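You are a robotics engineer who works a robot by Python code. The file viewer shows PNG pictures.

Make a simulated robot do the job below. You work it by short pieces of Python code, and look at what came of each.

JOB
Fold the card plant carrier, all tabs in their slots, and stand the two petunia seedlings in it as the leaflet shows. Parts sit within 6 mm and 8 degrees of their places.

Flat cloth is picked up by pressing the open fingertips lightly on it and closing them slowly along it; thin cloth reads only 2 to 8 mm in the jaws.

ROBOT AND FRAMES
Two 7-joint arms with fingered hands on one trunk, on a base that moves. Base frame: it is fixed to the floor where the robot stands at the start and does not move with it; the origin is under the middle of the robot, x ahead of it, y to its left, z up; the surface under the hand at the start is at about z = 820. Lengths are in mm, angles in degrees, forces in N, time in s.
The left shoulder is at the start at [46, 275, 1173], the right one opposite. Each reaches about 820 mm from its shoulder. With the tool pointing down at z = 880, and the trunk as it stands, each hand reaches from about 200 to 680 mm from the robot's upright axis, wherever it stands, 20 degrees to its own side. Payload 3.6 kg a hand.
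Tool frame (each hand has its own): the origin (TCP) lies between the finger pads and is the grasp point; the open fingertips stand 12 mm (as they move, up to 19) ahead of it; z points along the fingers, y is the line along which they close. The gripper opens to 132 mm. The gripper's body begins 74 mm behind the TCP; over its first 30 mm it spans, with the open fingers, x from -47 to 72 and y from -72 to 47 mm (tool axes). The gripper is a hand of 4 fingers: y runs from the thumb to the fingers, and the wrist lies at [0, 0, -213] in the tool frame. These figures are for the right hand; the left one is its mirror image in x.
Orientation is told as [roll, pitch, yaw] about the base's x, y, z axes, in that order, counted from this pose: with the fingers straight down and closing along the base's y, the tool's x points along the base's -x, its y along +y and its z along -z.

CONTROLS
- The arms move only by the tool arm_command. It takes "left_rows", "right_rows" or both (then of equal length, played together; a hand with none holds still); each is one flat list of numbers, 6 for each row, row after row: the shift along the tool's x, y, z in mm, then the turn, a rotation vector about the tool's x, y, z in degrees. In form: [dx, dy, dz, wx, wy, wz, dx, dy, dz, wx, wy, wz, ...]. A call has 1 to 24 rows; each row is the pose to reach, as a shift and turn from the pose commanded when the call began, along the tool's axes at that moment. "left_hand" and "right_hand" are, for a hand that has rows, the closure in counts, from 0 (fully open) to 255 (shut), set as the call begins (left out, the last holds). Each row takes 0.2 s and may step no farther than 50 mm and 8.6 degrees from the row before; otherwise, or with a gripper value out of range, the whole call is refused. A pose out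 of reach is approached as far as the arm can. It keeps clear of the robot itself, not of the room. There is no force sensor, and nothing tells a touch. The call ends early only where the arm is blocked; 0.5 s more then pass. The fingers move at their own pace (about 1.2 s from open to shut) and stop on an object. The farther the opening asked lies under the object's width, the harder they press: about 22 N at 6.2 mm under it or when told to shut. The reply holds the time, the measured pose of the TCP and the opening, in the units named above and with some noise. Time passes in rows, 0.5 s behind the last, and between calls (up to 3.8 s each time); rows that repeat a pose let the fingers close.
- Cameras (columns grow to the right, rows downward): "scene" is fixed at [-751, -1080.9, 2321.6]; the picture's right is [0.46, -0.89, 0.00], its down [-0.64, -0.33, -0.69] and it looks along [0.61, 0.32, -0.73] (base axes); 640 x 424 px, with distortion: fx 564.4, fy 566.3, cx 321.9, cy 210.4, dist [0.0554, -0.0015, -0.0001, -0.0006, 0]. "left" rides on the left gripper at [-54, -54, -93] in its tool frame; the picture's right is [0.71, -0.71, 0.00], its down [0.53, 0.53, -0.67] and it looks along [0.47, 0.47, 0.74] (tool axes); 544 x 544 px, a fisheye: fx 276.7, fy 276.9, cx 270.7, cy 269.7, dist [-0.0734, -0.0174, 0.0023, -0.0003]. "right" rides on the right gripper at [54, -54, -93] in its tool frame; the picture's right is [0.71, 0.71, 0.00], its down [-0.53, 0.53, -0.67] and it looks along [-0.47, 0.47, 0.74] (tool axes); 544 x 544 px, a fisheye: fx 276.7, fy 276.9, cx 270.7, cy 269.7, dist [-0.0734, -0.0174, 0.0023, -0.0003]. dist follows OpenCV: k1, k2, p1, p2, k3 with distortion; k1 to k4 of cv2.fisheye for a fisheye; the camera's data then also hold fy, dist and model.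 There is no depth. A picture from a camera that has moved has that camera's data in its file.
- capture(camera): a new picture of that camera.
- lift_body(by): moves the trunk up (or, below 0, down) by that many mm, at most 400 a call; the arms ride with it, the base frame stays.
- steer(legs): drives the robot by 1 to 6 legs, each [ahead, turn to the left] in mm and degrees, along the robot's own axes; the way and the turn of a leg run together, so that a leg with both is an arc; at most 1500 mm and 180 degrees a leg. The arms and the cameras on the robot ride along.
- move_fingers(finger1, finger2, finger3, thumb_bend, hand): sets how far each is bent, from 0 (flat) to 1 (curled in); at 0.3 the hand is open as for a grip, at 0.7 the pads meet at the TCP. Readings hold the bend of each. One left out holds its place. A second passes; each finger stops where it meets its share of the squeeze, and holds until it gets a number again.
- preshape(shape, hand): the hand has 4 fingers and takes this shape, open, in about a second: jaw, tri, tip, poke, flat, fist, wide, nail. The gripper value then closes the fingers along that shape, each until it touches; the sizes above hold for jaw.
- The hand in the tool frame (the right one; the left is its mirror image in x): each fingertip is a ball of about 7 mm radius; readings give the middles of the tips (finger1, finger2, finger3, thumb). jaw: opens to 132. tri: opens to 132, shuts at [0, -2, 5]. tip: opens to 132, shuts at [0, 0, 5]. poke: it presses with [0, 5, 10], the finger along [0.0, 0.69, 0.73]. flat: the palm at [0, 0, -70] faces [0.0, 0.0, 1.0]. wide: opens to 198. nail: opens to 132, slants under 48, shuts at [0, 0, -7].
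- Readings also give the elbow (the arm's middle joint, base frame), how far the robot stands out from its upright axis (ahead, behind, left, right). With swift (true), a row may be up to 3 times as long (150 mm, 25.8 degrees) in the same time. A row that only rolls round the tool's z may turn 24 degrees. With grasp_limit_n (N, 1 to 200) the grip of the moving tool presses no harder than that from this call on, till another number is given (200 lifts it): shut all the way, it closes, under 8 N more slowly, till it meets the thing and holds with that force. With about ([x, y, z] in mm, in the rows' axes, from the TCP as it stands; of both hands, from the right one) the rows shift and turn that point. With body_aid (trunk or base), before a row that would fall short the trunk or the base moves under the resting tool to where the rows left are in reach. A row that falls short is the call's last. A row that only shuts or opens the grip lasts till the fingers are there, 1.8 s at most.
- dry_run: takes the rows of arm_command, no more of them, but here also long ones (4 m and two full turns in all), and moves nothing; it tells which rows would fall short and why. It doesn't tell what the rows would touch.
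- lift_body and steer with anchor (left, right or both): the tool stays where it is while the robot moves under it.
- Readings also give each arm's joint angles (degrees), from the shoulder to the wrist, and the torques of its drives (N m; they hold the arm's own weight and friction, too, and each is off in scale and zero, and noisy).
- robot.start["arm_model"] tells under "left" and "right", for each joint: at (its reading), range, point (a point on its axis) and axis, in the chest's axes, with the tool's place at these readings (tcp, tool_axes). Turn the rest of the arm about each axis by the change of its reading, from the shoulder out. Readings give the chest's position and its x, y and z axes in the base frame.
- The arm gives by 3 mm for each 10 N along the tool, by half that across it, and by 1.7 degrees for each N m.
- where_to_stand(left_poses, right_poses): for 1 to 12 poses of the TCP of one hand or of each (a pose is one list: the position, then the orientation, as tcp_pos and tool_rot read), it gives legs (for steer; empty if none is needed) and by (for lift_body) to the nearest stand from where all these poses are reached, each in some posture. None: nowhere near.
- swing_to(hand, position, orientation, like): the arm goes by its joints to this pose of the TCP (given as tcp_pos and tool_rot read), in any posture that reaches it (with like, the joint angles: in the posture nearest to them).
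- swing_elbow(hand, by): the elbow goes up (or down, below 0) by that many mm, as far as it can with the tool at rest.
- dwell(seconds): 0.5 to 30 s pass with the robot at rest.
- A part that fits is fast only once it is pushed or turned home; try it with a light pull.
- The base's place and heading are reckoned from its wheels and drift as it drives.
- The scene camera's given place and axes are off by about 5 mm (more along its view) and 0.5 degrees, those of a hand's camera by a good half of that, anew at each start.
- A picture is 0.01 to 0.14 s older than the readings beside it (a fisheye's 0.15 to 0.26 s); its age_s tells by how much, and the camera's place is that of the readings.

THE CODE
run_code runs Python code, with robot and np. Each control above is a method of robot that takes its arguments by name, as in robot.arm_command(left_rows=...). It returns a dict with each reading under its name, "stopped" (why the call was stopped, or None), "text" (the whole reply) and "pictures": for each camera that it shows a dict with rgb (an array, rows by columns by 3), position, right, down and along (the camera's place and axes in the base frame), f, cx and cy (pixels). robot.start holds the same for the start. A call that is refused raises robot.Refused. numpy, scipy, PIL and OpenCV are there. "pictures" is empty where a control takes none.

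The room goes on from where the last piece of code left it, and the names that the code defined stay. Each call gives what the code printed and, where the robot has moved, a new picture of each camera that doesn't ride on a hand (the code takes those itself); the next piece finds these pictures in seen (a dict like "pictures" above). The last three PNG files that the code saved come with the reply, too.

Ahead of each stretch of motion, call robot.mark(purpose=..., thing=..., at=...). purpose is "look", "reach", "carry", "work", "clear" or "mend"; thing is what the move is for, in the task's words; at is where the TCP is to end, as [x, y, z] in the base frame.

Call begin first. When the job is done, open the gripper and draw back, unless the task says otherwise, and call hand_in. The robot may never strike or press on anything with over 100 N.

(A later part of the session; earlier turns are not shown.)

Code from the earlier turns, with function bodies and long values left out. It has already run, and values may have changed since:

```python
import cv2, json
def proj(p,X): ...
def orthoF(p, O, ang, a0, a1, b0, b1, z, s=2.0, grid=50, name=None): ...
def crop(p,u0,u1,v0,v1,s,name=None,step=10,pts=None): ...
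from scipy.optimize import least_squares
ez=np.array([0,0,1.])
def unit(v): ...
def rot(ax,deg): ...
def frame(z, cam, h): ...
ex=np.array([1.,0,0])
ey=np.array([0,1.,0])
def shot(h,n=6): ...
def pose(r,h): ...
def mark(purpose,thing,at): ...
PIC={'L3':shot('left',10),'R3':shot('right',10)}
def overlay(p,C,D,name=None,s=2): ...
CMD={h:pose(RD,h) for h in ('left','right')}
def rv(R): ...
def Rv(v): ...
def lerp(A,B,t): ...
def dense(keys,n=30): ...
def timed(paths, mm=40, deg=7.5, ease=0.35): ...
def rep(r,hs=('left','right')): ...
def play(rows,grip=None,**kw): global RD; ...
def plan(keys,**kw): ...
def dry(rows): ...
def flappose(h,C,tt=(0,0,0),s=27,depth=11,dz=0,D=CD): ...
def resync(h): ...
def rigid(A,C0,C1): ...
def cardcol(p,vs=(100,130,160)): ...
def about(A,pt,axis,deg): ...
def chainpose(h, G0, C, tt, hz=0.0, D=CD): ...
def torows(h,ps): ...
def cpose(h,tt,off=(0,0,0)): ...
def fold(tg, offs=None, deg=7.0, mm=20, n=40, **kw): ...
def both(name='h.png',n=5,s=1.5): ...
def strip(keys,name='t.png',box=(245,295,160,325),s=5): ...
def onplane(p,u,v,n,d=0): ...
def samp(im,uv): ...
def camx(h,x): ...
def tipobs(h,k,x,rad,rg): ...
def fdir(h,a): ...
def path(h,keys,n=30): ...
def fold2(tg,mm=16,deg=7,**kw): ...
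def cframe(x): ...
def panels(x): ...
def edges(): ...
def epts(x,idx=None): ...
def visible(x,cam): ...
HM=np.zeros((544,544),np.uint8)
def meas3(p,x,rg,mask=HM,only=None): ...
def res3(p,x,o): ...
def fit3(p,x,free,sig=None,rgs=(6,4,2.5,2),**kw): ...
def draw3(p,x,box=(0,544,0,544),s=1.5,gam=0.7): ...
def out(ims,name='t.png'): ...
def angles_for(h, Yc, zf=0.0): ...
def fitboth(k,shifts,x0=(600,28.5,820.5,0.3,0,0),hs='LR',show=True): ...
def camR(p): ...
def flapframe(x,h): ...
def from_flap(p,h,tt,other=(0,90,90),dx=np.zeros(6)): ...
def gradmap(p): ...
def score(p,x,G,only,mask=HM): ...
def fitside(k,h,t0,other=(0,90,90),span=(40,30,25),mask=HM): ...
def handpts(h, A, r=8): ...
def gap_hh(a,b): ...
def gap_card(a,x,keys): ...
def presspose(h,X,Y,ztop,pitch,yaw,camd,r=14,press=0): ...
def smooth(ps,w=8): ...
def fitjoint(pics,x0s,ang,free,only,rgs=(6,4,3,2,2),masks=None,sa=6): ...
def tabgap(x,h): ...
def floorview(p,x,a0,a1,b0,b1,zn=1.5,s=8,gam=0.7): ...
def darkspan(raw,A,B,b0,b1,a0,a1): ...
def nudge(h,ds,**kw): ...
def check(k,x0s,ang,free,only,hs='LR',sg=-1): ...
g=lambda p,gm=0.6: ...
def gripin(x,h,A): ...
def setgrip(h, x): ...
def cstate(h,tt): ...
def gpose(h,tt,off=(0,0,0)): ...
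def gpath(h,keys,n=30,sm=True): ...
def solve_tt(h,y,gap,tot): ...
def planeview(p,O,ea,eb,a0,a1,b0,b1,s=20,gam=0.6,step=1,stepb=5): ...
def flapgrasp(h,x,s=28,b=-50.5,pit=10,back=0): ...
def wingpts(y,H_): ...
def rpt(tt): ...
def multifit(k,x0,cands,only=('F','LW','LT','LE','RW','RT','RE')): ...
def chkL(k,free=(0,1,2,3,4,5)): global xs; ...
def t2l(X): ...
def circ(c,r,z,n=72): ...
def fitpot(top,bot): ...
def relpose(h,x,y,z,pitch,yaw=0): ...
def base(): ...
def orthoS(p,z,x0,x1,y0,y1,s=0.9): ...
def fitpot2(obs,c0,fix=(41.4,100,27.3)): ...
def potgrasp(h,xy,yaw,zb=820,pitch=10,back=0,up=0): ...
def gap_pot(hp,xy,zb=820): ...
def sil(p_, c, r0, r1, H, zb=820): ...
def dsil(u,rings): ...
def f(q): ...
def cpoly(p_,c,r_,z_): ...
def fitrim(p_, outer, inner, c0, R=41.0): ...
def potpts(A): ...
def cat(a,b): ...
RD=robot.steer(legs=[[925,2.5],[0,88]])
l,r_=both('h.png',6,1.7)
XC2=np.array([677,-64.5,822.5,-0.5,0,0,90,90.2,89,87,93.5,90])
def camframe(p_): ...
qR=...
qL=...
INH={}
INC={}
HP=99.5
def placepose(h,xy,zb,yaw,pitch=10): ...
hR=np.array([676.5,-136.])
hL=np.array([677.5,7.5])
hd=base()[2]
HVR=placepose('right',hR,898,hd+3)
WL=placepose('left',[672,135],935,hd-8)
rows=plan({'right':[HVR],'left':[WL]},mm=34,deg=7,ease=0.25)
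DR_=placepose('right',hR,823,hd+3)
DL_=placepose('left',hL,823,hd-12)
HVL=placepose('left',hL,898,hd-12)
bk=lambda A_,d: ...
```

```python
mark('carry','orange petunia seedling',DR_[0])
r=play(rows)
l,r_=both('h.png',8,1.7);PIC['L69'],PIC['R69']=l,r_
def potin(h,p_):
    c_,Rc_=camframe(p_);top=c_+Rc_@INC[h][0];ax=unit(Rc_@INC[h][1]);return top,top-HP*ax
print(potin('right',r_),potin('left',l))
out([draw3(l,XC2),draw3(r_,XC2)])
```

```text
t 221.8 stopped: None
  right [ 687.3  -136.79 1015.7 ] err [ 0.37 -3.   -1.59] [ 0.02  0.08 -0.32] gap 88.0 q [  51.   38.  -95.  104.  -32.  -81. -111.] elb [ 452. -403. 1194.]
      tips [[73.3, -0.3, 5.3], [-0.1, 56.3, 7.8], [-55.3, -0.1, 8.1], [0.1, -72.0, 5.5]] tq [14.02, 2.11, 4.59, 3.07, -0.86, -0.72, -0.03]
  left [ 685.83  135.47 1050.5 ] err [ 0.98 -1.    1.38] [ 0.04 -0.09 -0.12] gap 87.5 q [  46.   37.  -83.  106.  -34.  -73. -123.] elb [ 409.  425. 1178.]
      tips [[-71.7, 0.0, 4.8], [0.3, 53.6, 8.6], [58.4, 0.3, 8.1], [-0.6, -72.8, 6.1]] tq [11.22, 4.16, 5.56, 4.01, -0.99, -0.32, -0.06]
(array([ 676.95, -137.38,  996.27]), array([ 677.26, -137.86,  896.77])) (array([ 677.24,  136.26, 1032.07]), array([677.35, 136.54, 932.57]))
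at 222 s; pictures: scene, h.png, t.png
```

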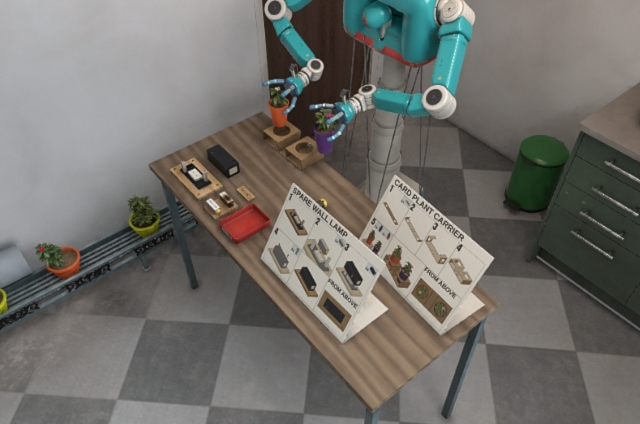

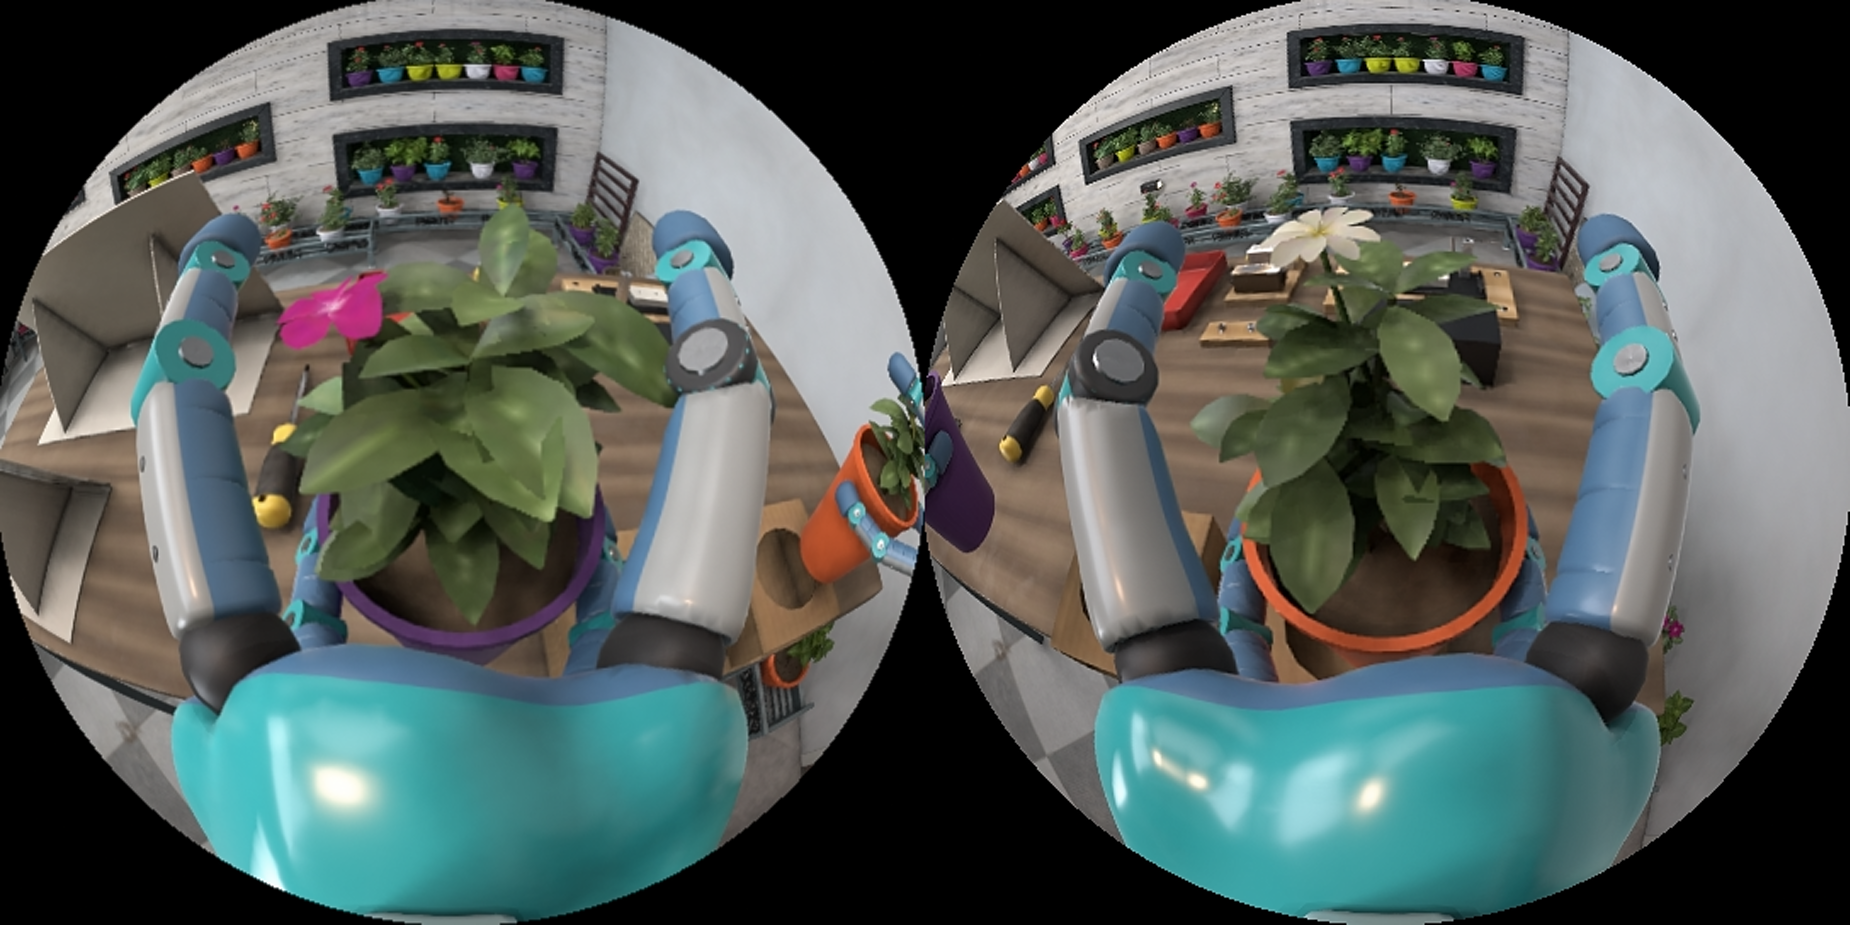

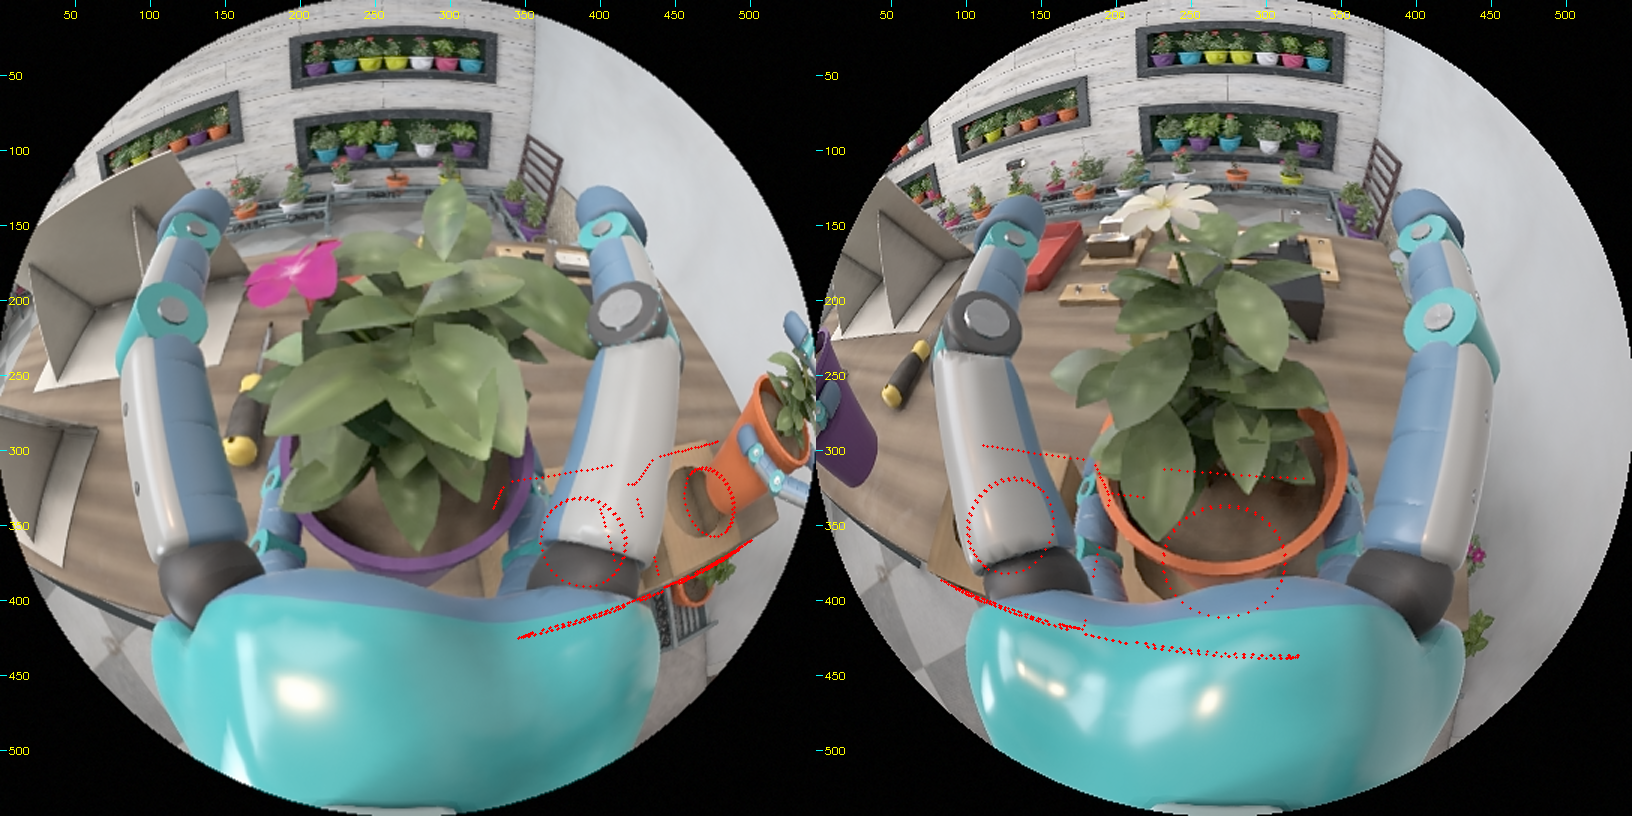

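```python
def occl(p_):
    # everything that is not card or table
    a=p_['rgb'].astype(float);R_,G_,B_=a[...,0],a[...,1],a[...,2]
    ok=(R_>G_*1.08)&(R_<G_*1.55)&(G_>B_*1.08)&(G_<B_*1.9)&(R_>25)
    return cv2.dilate((~ok).astype(np.uint8),np.ones((3,3),np.uint8))
XC2[1]+=16
res_=[]
for k in ('L69','R69'):
    res_.append(fitjoint([PIC[k]],[XC2[:6]],XC2[6:],[],['F','LW','LT','LE','RW','RT','RE'],rgs=(5,4,3,2),masks=[occl(PIC[k])])[0])
out([draw3(PIC['L69'],res_[0],(320,544,260,420),4),draw3(PIC['R69'],res_[1],(60,300,280,440),4)])
```

```text
[677.97 -33.84 833.84   1.46   4.02  -0.19  90.    90.2   89.    87.    93.5   90.  ] 60
med 0.33
[682.35 -46.42 819.98   1.56  -0.19   0.23  90.    90.2   89.    87.    93.5   90.  ] 14
med 0.1
at 222 s; pictures: t.png
```

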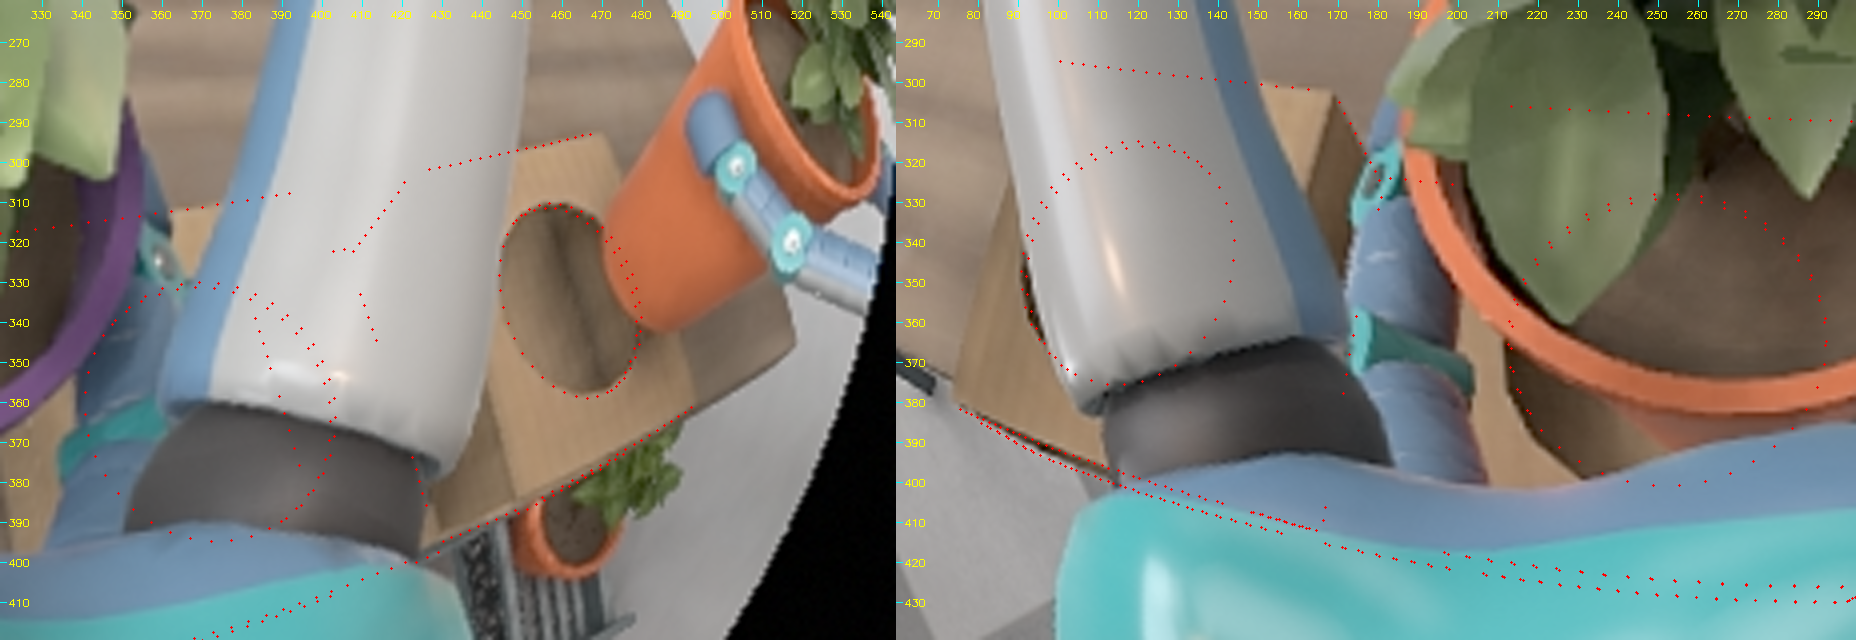

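```python
def fithole(p_,pts,c0,z=874,r_=36):
    f=lambda q:[cv2.pointPolygonTest(cpoly(p_,q,r_,z),(float(u[0]),float(u[1])),True) for u in pts]
    s=least_squares(f,c0,diff_step=1e-4);return s.x,np.round(s.fun,1)
def fitcar(p_,holes,corners,x0,z=874):
    # holes: [(card y, pixel)], corners: [((card y,b),pixel)]
    def f(q):
        Rq=rot(ez,q[2]);O=np.r_[q[:2],z];r_=[cv2.pointPolygonTest(cpoly(p_,O+y*Rq[:,1],36,z),(float(u[0]),float(u[1])),True) for y,u in holes]
        for (y,b),u in corners: r_+=list(proj(p_,O+y*Rq[:,1]+b*Rq[:,0])-u)
        return r_
    s=least_squares(f,x0,diff_step=1e-4,x_scale=[1,1,0.5]);Rq=rot(ez,s.x[2]);print(s.x,np.round(s.fun,1))
    return s.x[:2]+YR*Rq[:2,1],s.x[:2]+YL*Rq[:2,1]
YR,YL=-73.8,71.3
print('R cam',fitcar(PIC['R69'],[(YR,u) for u in [(211.7,366),(212.5,376),(219,388),(231,399)]]+[(YL,u) for u in [(91,347),(92.5,360),(97.5,369)]],[((20.5,57.7),(169,302.3)),((122.8,-57.7),(74,380))],[681,-46,1.5]),'pot',potin('right',PIC['R69'])[1])
print('L cam',fitcar(PIC['L69'],[(YR,u) for u in [(444.5,328),(449,314),(458,310.3),(468,313),(452,350),(465,358),(474,355),(479.5,344)]],[((-125.3,57.7),(470,292.5)),((-125.3,-57.7),(493,361)),((-23,-57.7),(448,385))],[681,-46,1.5]))
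print('pot foot in L cam',fithole(PIC['L69'],[(470.3,316),(472,329),(479,339),(487,342)],[677,-137],897.5,27.1))
```

```text
[680.05 -47.64   0.41] [-0.9 -1.  -0.1 -0.1  0.9  0.2 -0.3 -0.   0.3 -2.7 -0.2]
R cam (array([ 680.58, -121.44]), array([679.54,  23.66])) pot [ 677.26 -137.86  896.77]
[683.22 -42.18  -0.95] [ 0.9 -0.  -0.  -0.7  1.   0.4 -0.2 -0.   1.   0.3  1.2 -0.7  0.4 -1. ]
L cam (array([ 681.99, -115.97]), array([684.41,  29.11]))
pot foot in L cam (array([ 677.88, -140.08]), array([ 0. , -0.1,  0.1, -0. ]))
at 222 s; pictures: none, as the robot has not moved
```

```python
A=CMD['right'];ps=[(A[0]+np.array(d),A[1]) for d in [(1,7,-2),(3,16,-9),(3.5,18,-20),(3.5,18,-28)]]
r=play({'right':ps})
PIC['L70'],PIC['R70']=shot('left',8),shot('right',8);print(potin('right',PIC['R70']))
out([crop(g(PIC['L70'],0.7),420,544,270,400,6),crop(g(PIC['R70'],0.6),40,370,270,400,3,step=20).repeat(2,0)[:, :990]] if False else [crop(g(PIC['L70'],0.7),420,544,270,400,6)],'t.png')
crop(g(PIC['R70'],0.6),30,400,250,410,5,'h.png');
```

```text
t 223.1 stopped: None
  right [ 690.96 -117.43  988.4 ] err [ 0.53 -1.63 -0.89] [ 0.02  0.08 -0.32] gap 88.0 q [  50.   32.  -96.   96.  -34.  -80. -109.] elb [ 450. -380. 1177.]
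      tips [[73.3, -0.3, 5.3], [-0.1, 56.3, 7.8], [-55.3, -0.1, 8.1], [0.1, -72.0, 5.5]] tq [13.81, 1.44, 4.01, 3.17, -0.81, -0.81, -0.02]
(array([ 681.5 , -120.08,  968.52]), array([ 681.75, -120.68,  869.03]))
at 223 s; pictures: scene, t.png, h.png
```

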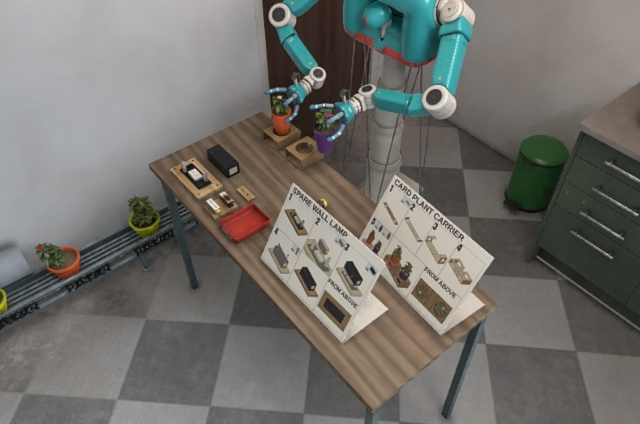

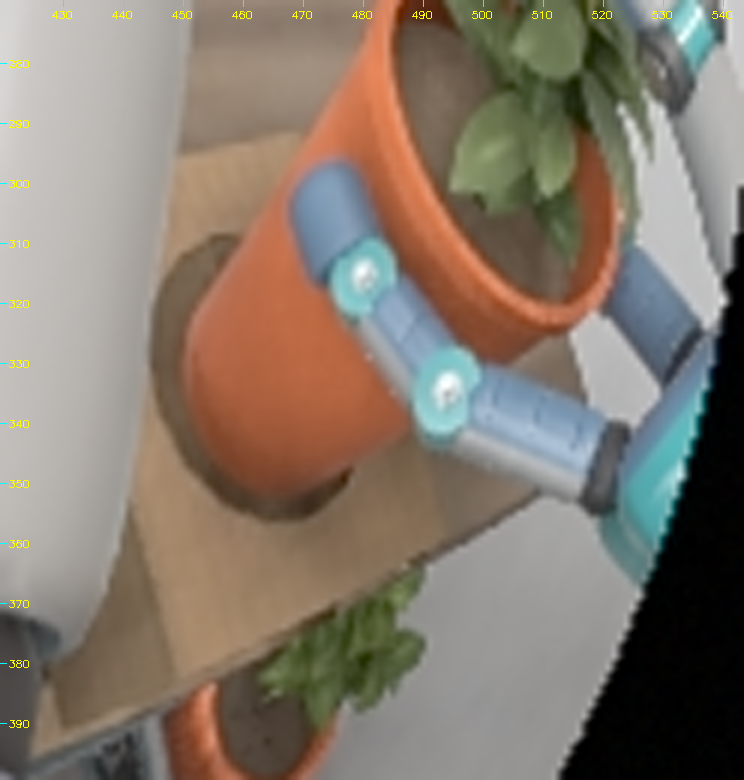

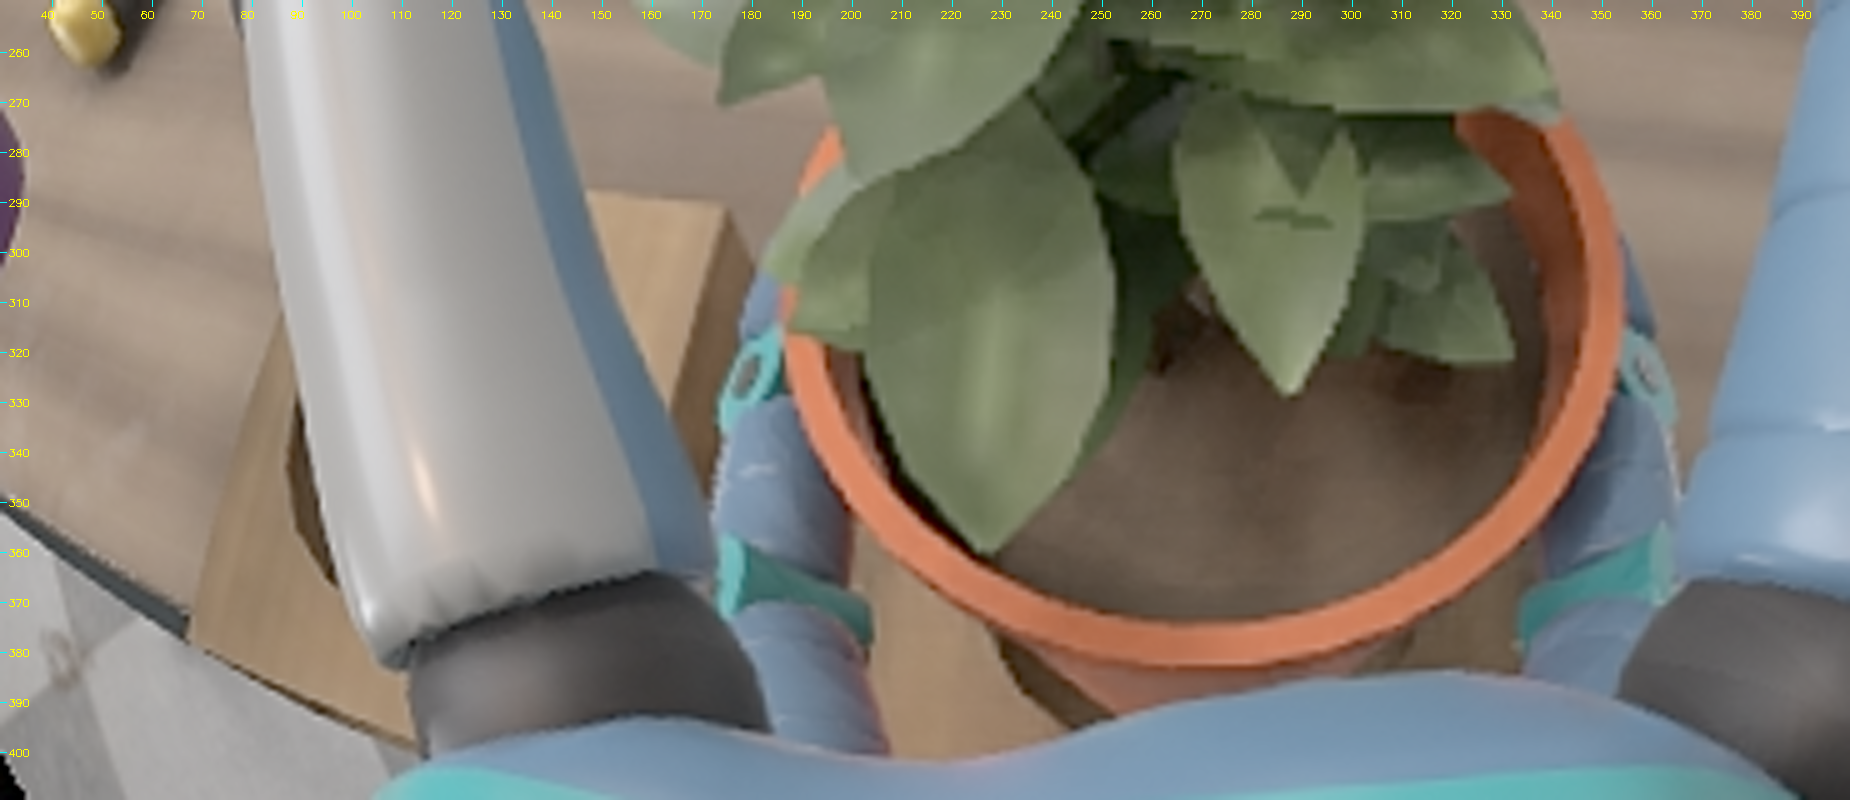

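```python
print('R cam',fitcar(PIC['R70'],[(YR,u) for u in [(227.5,375),(232,386),(243,395),(312,376),(309,383)]]+[(YL,u) for u in [(87,343),(89,355),(96,366)]],[((20.5,57.7),(175,290.3)),((122.8,-57.7),(67,378))],[681,-46,1]),'pot',potin('right',PIC['R70'])[1])
print('R hole only',fithole(PIC['R70'],[(227.5,375),(232,386),(243,395),(312,376),(309,383)],[681,-120]))
print('L hole',fithole(PIC['L70'],[(445,328),(448,315),(457,308.5),(450,345),(460,354.5),(469,356),(477,350)],[681,-116]))
for z_ in (869,873): print('L foot',z_,fithole(PIC['L70'],[(450.5,330),(453.5,342),(461,350),(468,352)],[681,-118],z_,27.1))
```

```text
[683.01 -46.23   0.39] [ 0.2 -1.3 -0.3  1.1  0.4  1.   0.7  0.4 -0.6  0.1 -1.7 -1. ]
R cam (array([ 683.51, -120.02]), array([682.53,  25.07])) pot [ 681.75 -120.68  869.03]
R hole only (array([ 683.45, -119.45]), array([ 0.8, -0.7,  0.1,  0.5, -0.2]))
L hole (array([ 684.27, -119.24]), array([ 0.1,  0.1, -0.1, -0.1,  0. , -0.1,  0.2]))
L foot 869 (array([ 682.37, -123.56]), array([-0.2, -0. ,  0.3, -0.3]))
L foot 873 (array([ 681.5 , -120.05]), array([-0.1, -0. ,  0.2, -0.2]))
at 223 s; pictures: none, as the robot has not moved
```

```python
A=CMD['right'];ps=[(A[0]+np.array(d),A[1]) for d in [(1.5,1.5,-7),(2,2,-21),(2,2,-35),(2,2,-44),(2,2,-48)]]
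r=play({'right':ps})
PIC['L71'],PIC['R71']=shot('left',8),shot('right',8);print(potin('right',PIC['R71']))
out([crop(g(PIC['L71'],0.7),420,544,270,400,6),crop(g(PIC['R71'],0.6),160,380,205,400,4)],'t.png')
```

```text
t 224.4 stopped: None
  right [ 693.57 -116.16  942.8 ] err [ 1.14 -2.36  1.51] [ 0.11  0.1  -0.42] gap 88.0 q [  46.   28.  -97.   85.  -38.  -76. -104.] elb [ 438. -360. 1154.]
      tips [[73.3, -0.3, 5.3], [-0.1, 56.3, 7.8], [-55.3, -0.1, 8.1], [0.1, -72.0, 5.5]] tq [12.13, 1.19, 3.3, 2.56, -0.58, -0.52, 0.0]
(array([ 683.43, -117.14,  921.07]), array([ 683.74, -117.7 ,  821.57]))
at 224 s; pictures: scene, t.png
```

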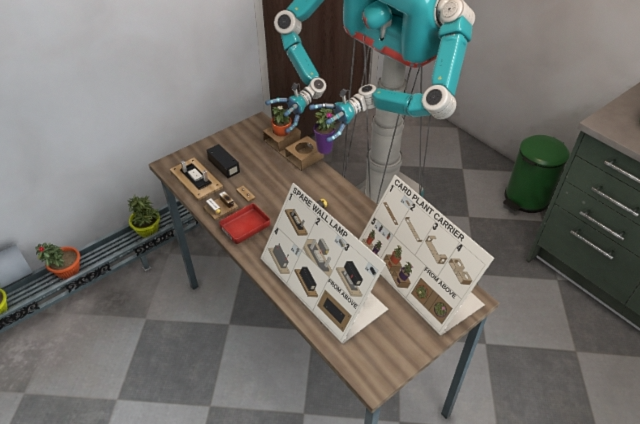

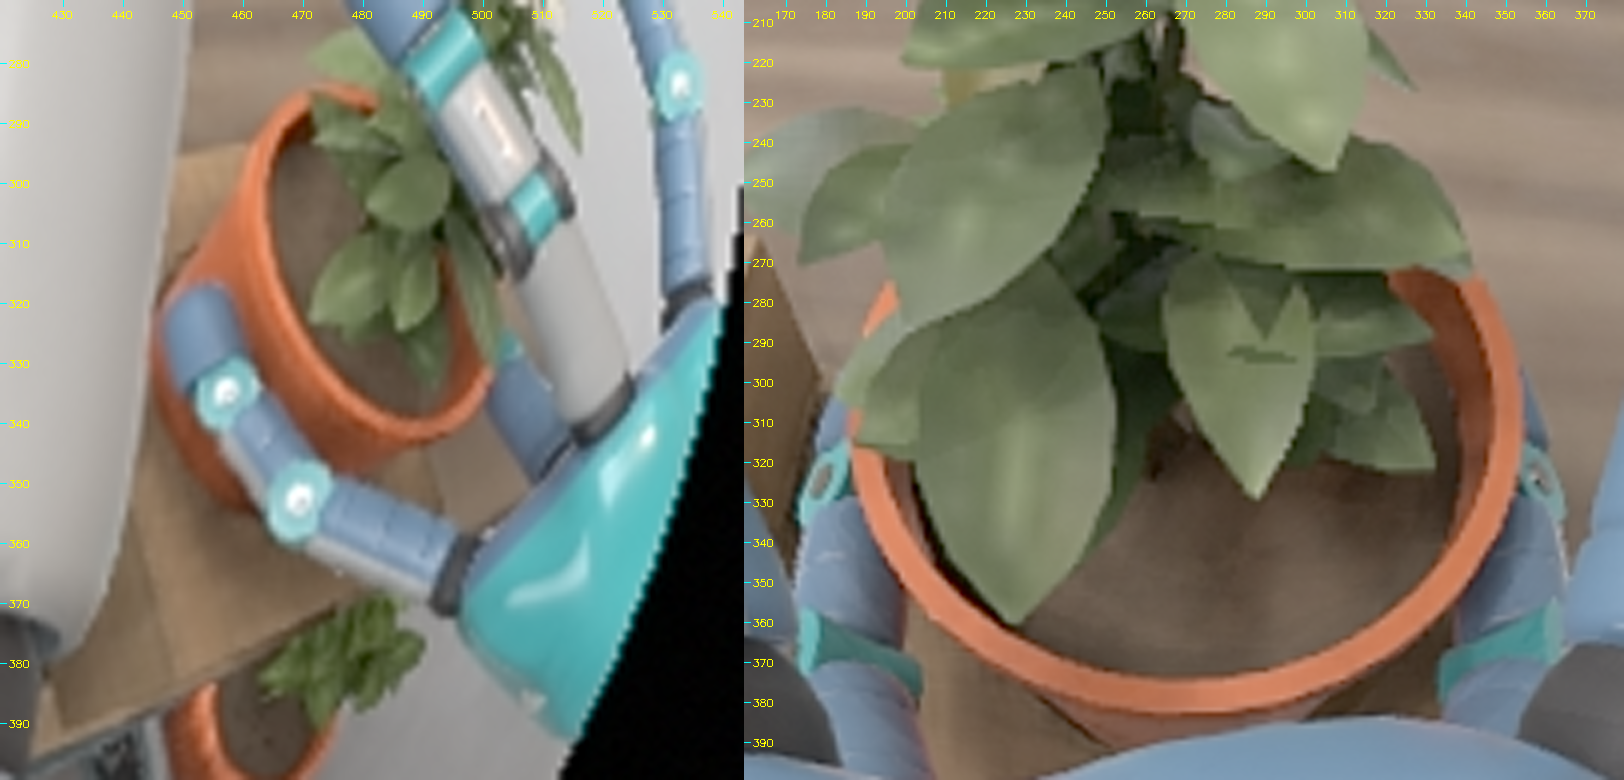

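```python
mark('clear','orange petunia seedling',CMD['right'][0]+[-90,-40,60])
RD=robot.move_fingers(finger2=0.3,finger3=0.3,hand='right');rep(RD,['right'])
PIC['L72'],PIC['R72']=shot('left',8),shot('right',8)
out([crop(g(PIC['L72'],0.7),420,544,270,400,6),crop(g(PIC['R72'],0.6),160,380,205,400,4)],'t.png')
# next: right draws back and to the right, left goes over its hole
A=CMD['right'];B=CMD['left'];fw=unit(A[1][:,2]*[1,1,0]);hL=np.array([683,25.5])
WR_=relpose('right',435,-235,1030,18,18)
kr=[A,(A[0]-40*fw+[0,0,4],A[1]),(A[0]-75*fw+[0,0,14],A[1]),(A[0]-88*fw+[0,-45,55],lerp(A,WR_,0.5)[1]),WR_]
offL=CMD['left'][0]-pose(RD,'left')[0];c_,Rc_=camframe(PIC['L72']);Am=pose(RD,'left');INH['left']=Am[1].T@(potin('left',PIC['L72'])[0]-Am[0]);print(INH['left'],offL)
HVL=placepose('left',hL,892,hd-12);HVL=(HVL[0]+offL,HVL[1])
kl=[B,B,lerp(B,HVL,0.25),(lerp(B,HVL,0.8)[0]+[0,0,8],lerp(B,HVL,0.8)[1]),HVL]
rows=timed({'right':smooth(dense(kr,20),8),'left':smooth(dense(kl,20),8)},mm=26,deg=7,ease=0.3);print(len(rows['left']));dry(rows)
pR=np.array([683.7,-118.]);XC3=np.r_[683,-46,822.5,0.4,0,0,XC2[6:]]
for a,b in zip(rows['left'],rows['right']):
    ha=cat(handpts('left',a,65),potpts(a));hb=handpts('right',b,73)
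    print(a[0].round(0),b[0].round(0),'hh',round(gap_hh(ha,hb)),'R-orange',gap_pot(hb,pR,823),'L-orange',gap_pot(ha,pR,823),'R-card',round(gap_card(hb,XC3,['RT','RW','LT'])))
```

```text
t 225.2 stopped: None
  right [ 692.42 -114.84  941.4 ] err [-0.01 -1.05  0.11] [-0.1   0.12 -0.19] gap 88.0 q [  46.   27.  -97.   85.  -37.  -76. -104.] elb [ 438. -360. 1154.]
      tips [[73.3, -0.3, 5.3], [0.2, 60.4, 9.5], [-60.0, 0.5, 10.0], [0.1, -72.0, 5.5]] tq [11.99, 0.93, 3.24, 2.33, -0.41, -0.38, 0.02]
[14.09 13.93 -5.21] [-0.71  0.92 -1.68]
10
every row is in reach
left fingertips at the last pose, as now bent (base frame): [[778.0, -119.0, 1058.0], [794.0, -117.0, 969.0], [844.0, -55.0, 966.0], [840.0, -38.0, 1058.0]]
right fingertips at the last pose, as now bent (base frame): [[993.0, 143.0, 1076.0], [1016.0, 131.0, 985.0], [1004.0, 45.0, 984.0], [979.0, 41.0, 1076.0]]
[ 685.  136. 1049.] [ 685. -114.  942.] hh 138 R-orange (np.float64(4.7), np.float64(-4.9)) L-orange (np.float64(177.9), np.float64(159.3)) R-card 9
[ 685.  136. 1049.] [ 668. -116.  944.] hh 139 R-orange (np.float64(8.4), np.float64(-1.8)) L-orange (np.float64(177.9), np.float64(159.3)) R-card 10
[ 685.  129. 1046.] [ 643. -118.  948.] hh 134 R-orange (np.float64(21.2), np.float64(5.1)) L-orange (np.float64(169.7), np.float64(151.5)) R-card 14
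[ 686.  108. 1039.] [ 622. -123.  957.] hh 123 R-orange (np.float64(36.8), np.float64(20.5)) L-orange (np.float64(148.2), np.float64(131.0)) R-card 24
[ 688.   84. 1033.] [ 612. -139.  972.] hh 121 R-orange (np.float64(39.7), np.float64(26.7)) L-orange (np.float64(124.2), np.float64(107.1)) R-card 44
[ 689.   61. 1027.] [ 608. -157.  988.] hh 123 R-orange (np.float64(45.4), np.float64(36.6)) L-orange (np.float64(101.5), np.float64(84.1)) R-card 64
[ 690.   44. 1021.] [ 606. -177. 1003.] hh 123 R-orange (np.float64(56.4), np.float64(49.2)) L-orange (np.float64(84.2), np.float64(67.4)) R-card 80
[ 690.   34. 1015.] [ 607. -197. 1017.] hh 132 R-orange (np.float64(70.1), np.float64(57.0)) L-orange (np.float64(72.3), np.float64(57.4)) R-card 94
[ 691.   28. 1010.] [ 607. -212. 1026.] hh 141 R-orange (np.float64(81.8), np.float64(64.5)) L-orange (np.float64(64.6), np.float64(51.2)) R-card 103
[ 691.   25. 1008.] [ 608. -218. 1030.] hh 145 R-orange (np.float64(87.2), np.float64(68.2)) L-orange (np.float64(61.3), np.float64(48.5)) R-card 108
at 225 s; pictures: scene, t.png
```

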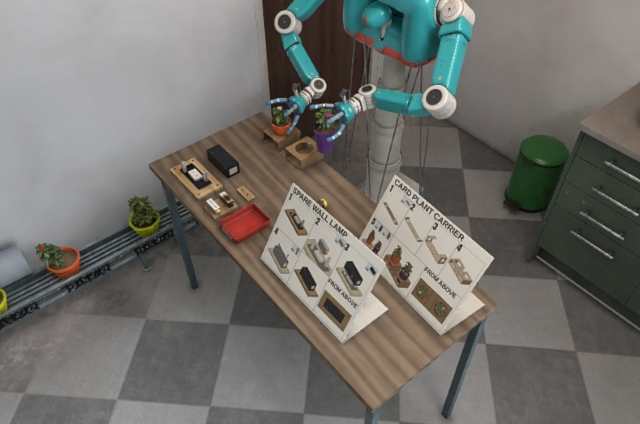

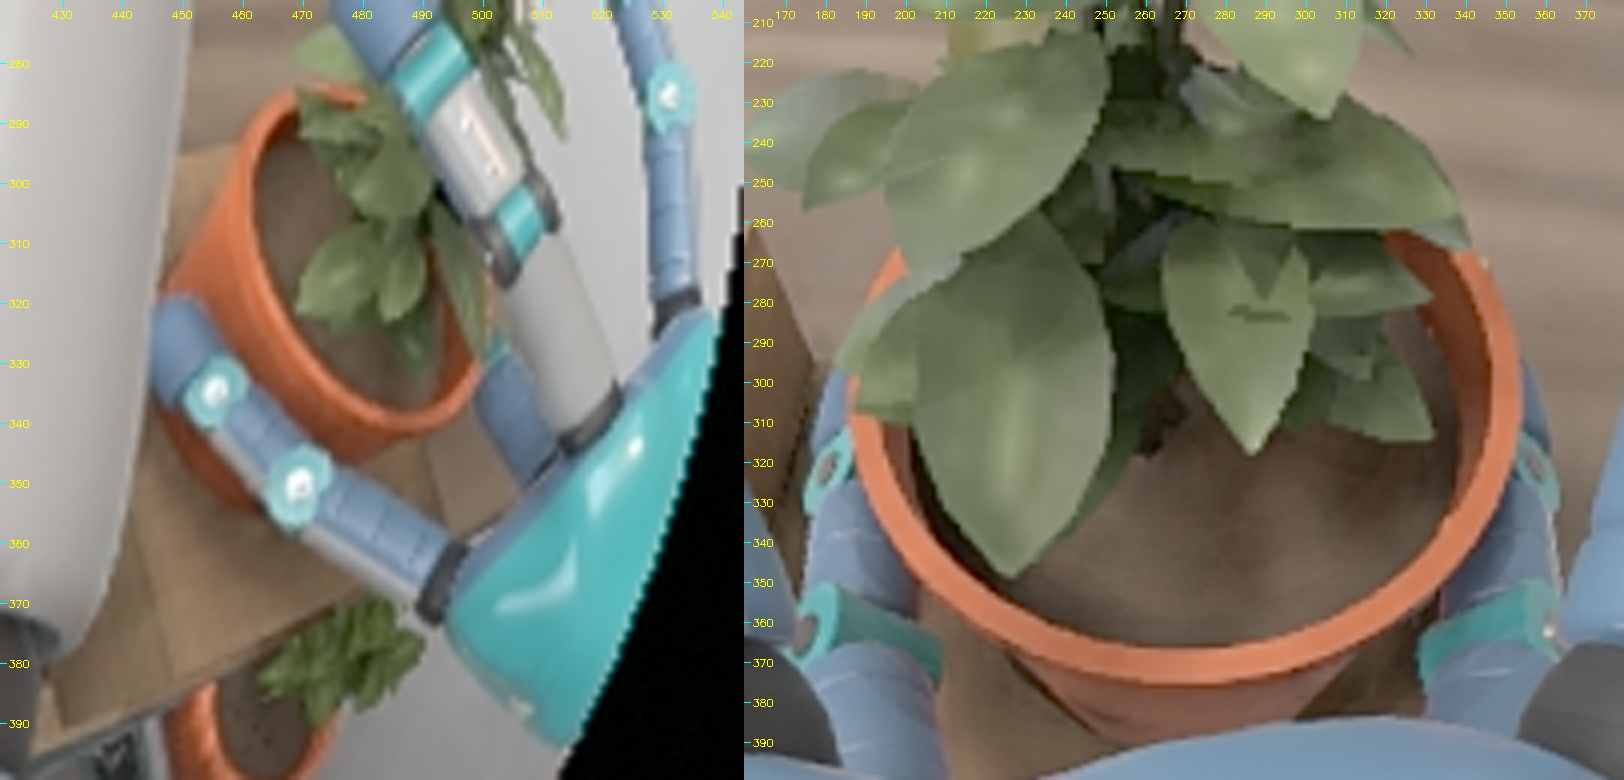

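```python
PIC['L73'],PIC['R73']=shot('left',6),shot('right',6)
out([crop(g(PIC['L73'],0.7),420,544,270,400,6),crop(g(PIC['R73'],0.6),160,380,205,400,4)],'t.png')
print(RD['text'][-900:])
```

```text
6, 8.6], [58.4, 0.3, 8.1], [-0.6, -72.8, 6.1]]
left_joint angles: [46.0, 36.6, -82.7, 106.4, -33.6, -73.0, -123.4]
left_joint torques: [11.34, 4.04, 5.57, 3.92, -1.05, -0.3, -0.03]
left_elbow: [879.7, -574.3, 1177.9]
right_tcp_pos: [882.3, 35.5, 941.4]
right_tool_rot: [-75.8, 44.2, -103.3]
right_finger_gap: 88.0
right_shape: fingers
right_bend: [0.29, 0.37, 0.37, 0.32]
right_fingertips: [[73.3, -0.3, 5.3], [0.2, 60.4, 9.5], [-60.0, 0.5, 10.0], [0.1, -72.0, 5.5]]
right_joint angles: [46.5, 27.4, -97.0, 84.8, -37.4, -76.1, -103.6]
right_joint torques: [11.99, 0.93, 3.24, 2.33, -0.41, -0.38, 0.02]
right_elbow: [1221.9, 133.3, 1154.3]
trunk travel left (down, up): [-623.0, 53.0]
robot x, y, heading: [1291.4, -316.2, 153.7]
stands out: [549.0, 261.0, 477.0, 445.0]
chest position: [1288.8, -314.0, 1345.1]
chest axes: [[-0.8979, 0.4402, -0.0016], [-0.4402, -0.8979, 0.0], [-0.0015, 0.0007, 1.0]]
at 225 s; pictures: t.png
```

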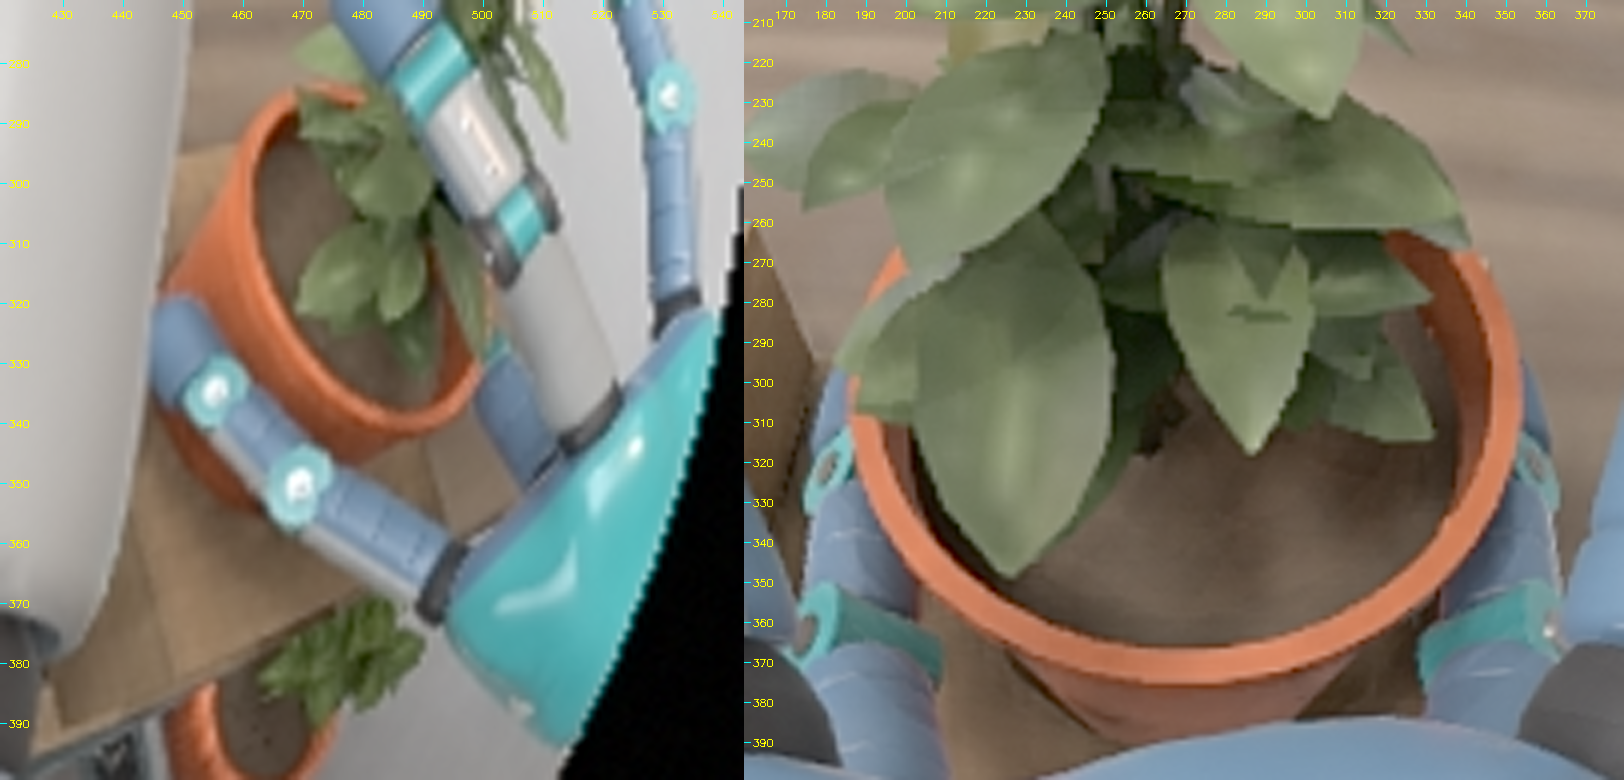

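```python
r=play({'right':[CMD['right']]},grip={'right':0});print(RD['right_bend'],RD['right_shape'])
PIC['L74'],PIC['R74']=shot('left',6),shot('right',6)
out([crop(g(PIC['L74'],0.7),420,544,270,400,6),crop(g(PIC['R74'],0.6),160,380,205,400,4)],'t.png')
```

```text
t 226.0 stopped: None
  right [ 692.78 -114.88  940.9 ] err [ 0.35 -1.09 -0.39] [-0.12  0.19 -0.36] gap 132.2 q [  46.   27.  -97.   85.  -38.  -76. -104.] elb [ 438. -360. 1154.]
      tips [[73.3, -0.3, 5.3], [-1.2, 62.1, 9.6], [-66.3, 1.0, 7.8], [-0.4, -73.8, 5.0]] tq [12.46, 0.93, 3.41, 2.22, -0.7, -0.55, 0.01]
[0.29, 0.34, 0.33, 0.29] jaw
at 226 s; pictures: scene, t.png
```

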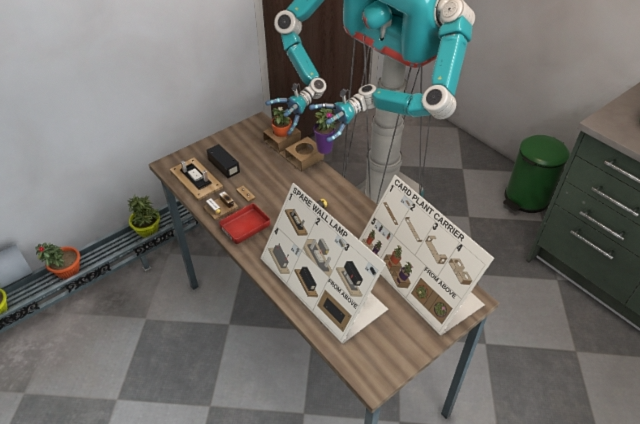

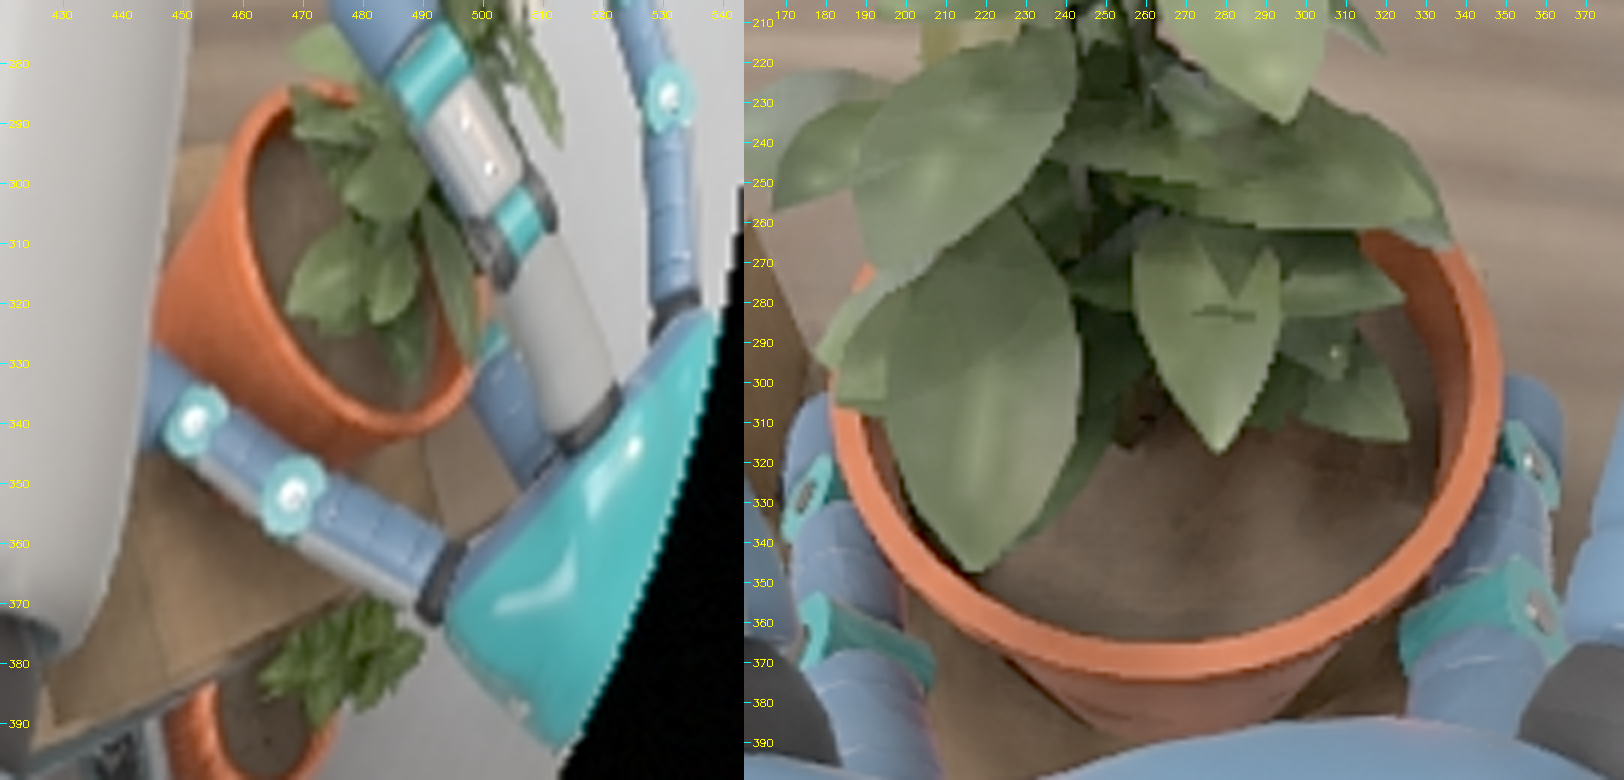

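```python
RD=robot.dwell(seconds=0.8);rep(RD,['right']);print(RD['right_bend'])
PIC['L75'],PIC['R75']=shot('left',6),shot('right',6)
out([crop(g(PIC['L75'],0.7),420,544,270,400,6),crop(g(PIC['R75'],0.6),160,380,205,400,4)],'t.png')
```

```text
t 226.8 stopped: None
  right [ 692.82 -114.52  941.3 ] err [ 0.39 -0.73  0.01] [-0.12  0.19 -0.36] gap 131.8 q [  46.   27.  -97.   85.  -38.  -76. -104.] elb [ 438. -360. 1154.]
      tips [[73.3, -0.3, 5.3], [0.9, 69.2, 7.1], [-69.0, -0.9, 7.3], [-0.4, -73.8, 5.0]] tq [12.49, 1.27, 3.21, 2.47, -0.48, -0.58, -0.01]
[0.29, 0.32, 0.32, 0.3]
at 227 s; pictures: scene, t.png
```

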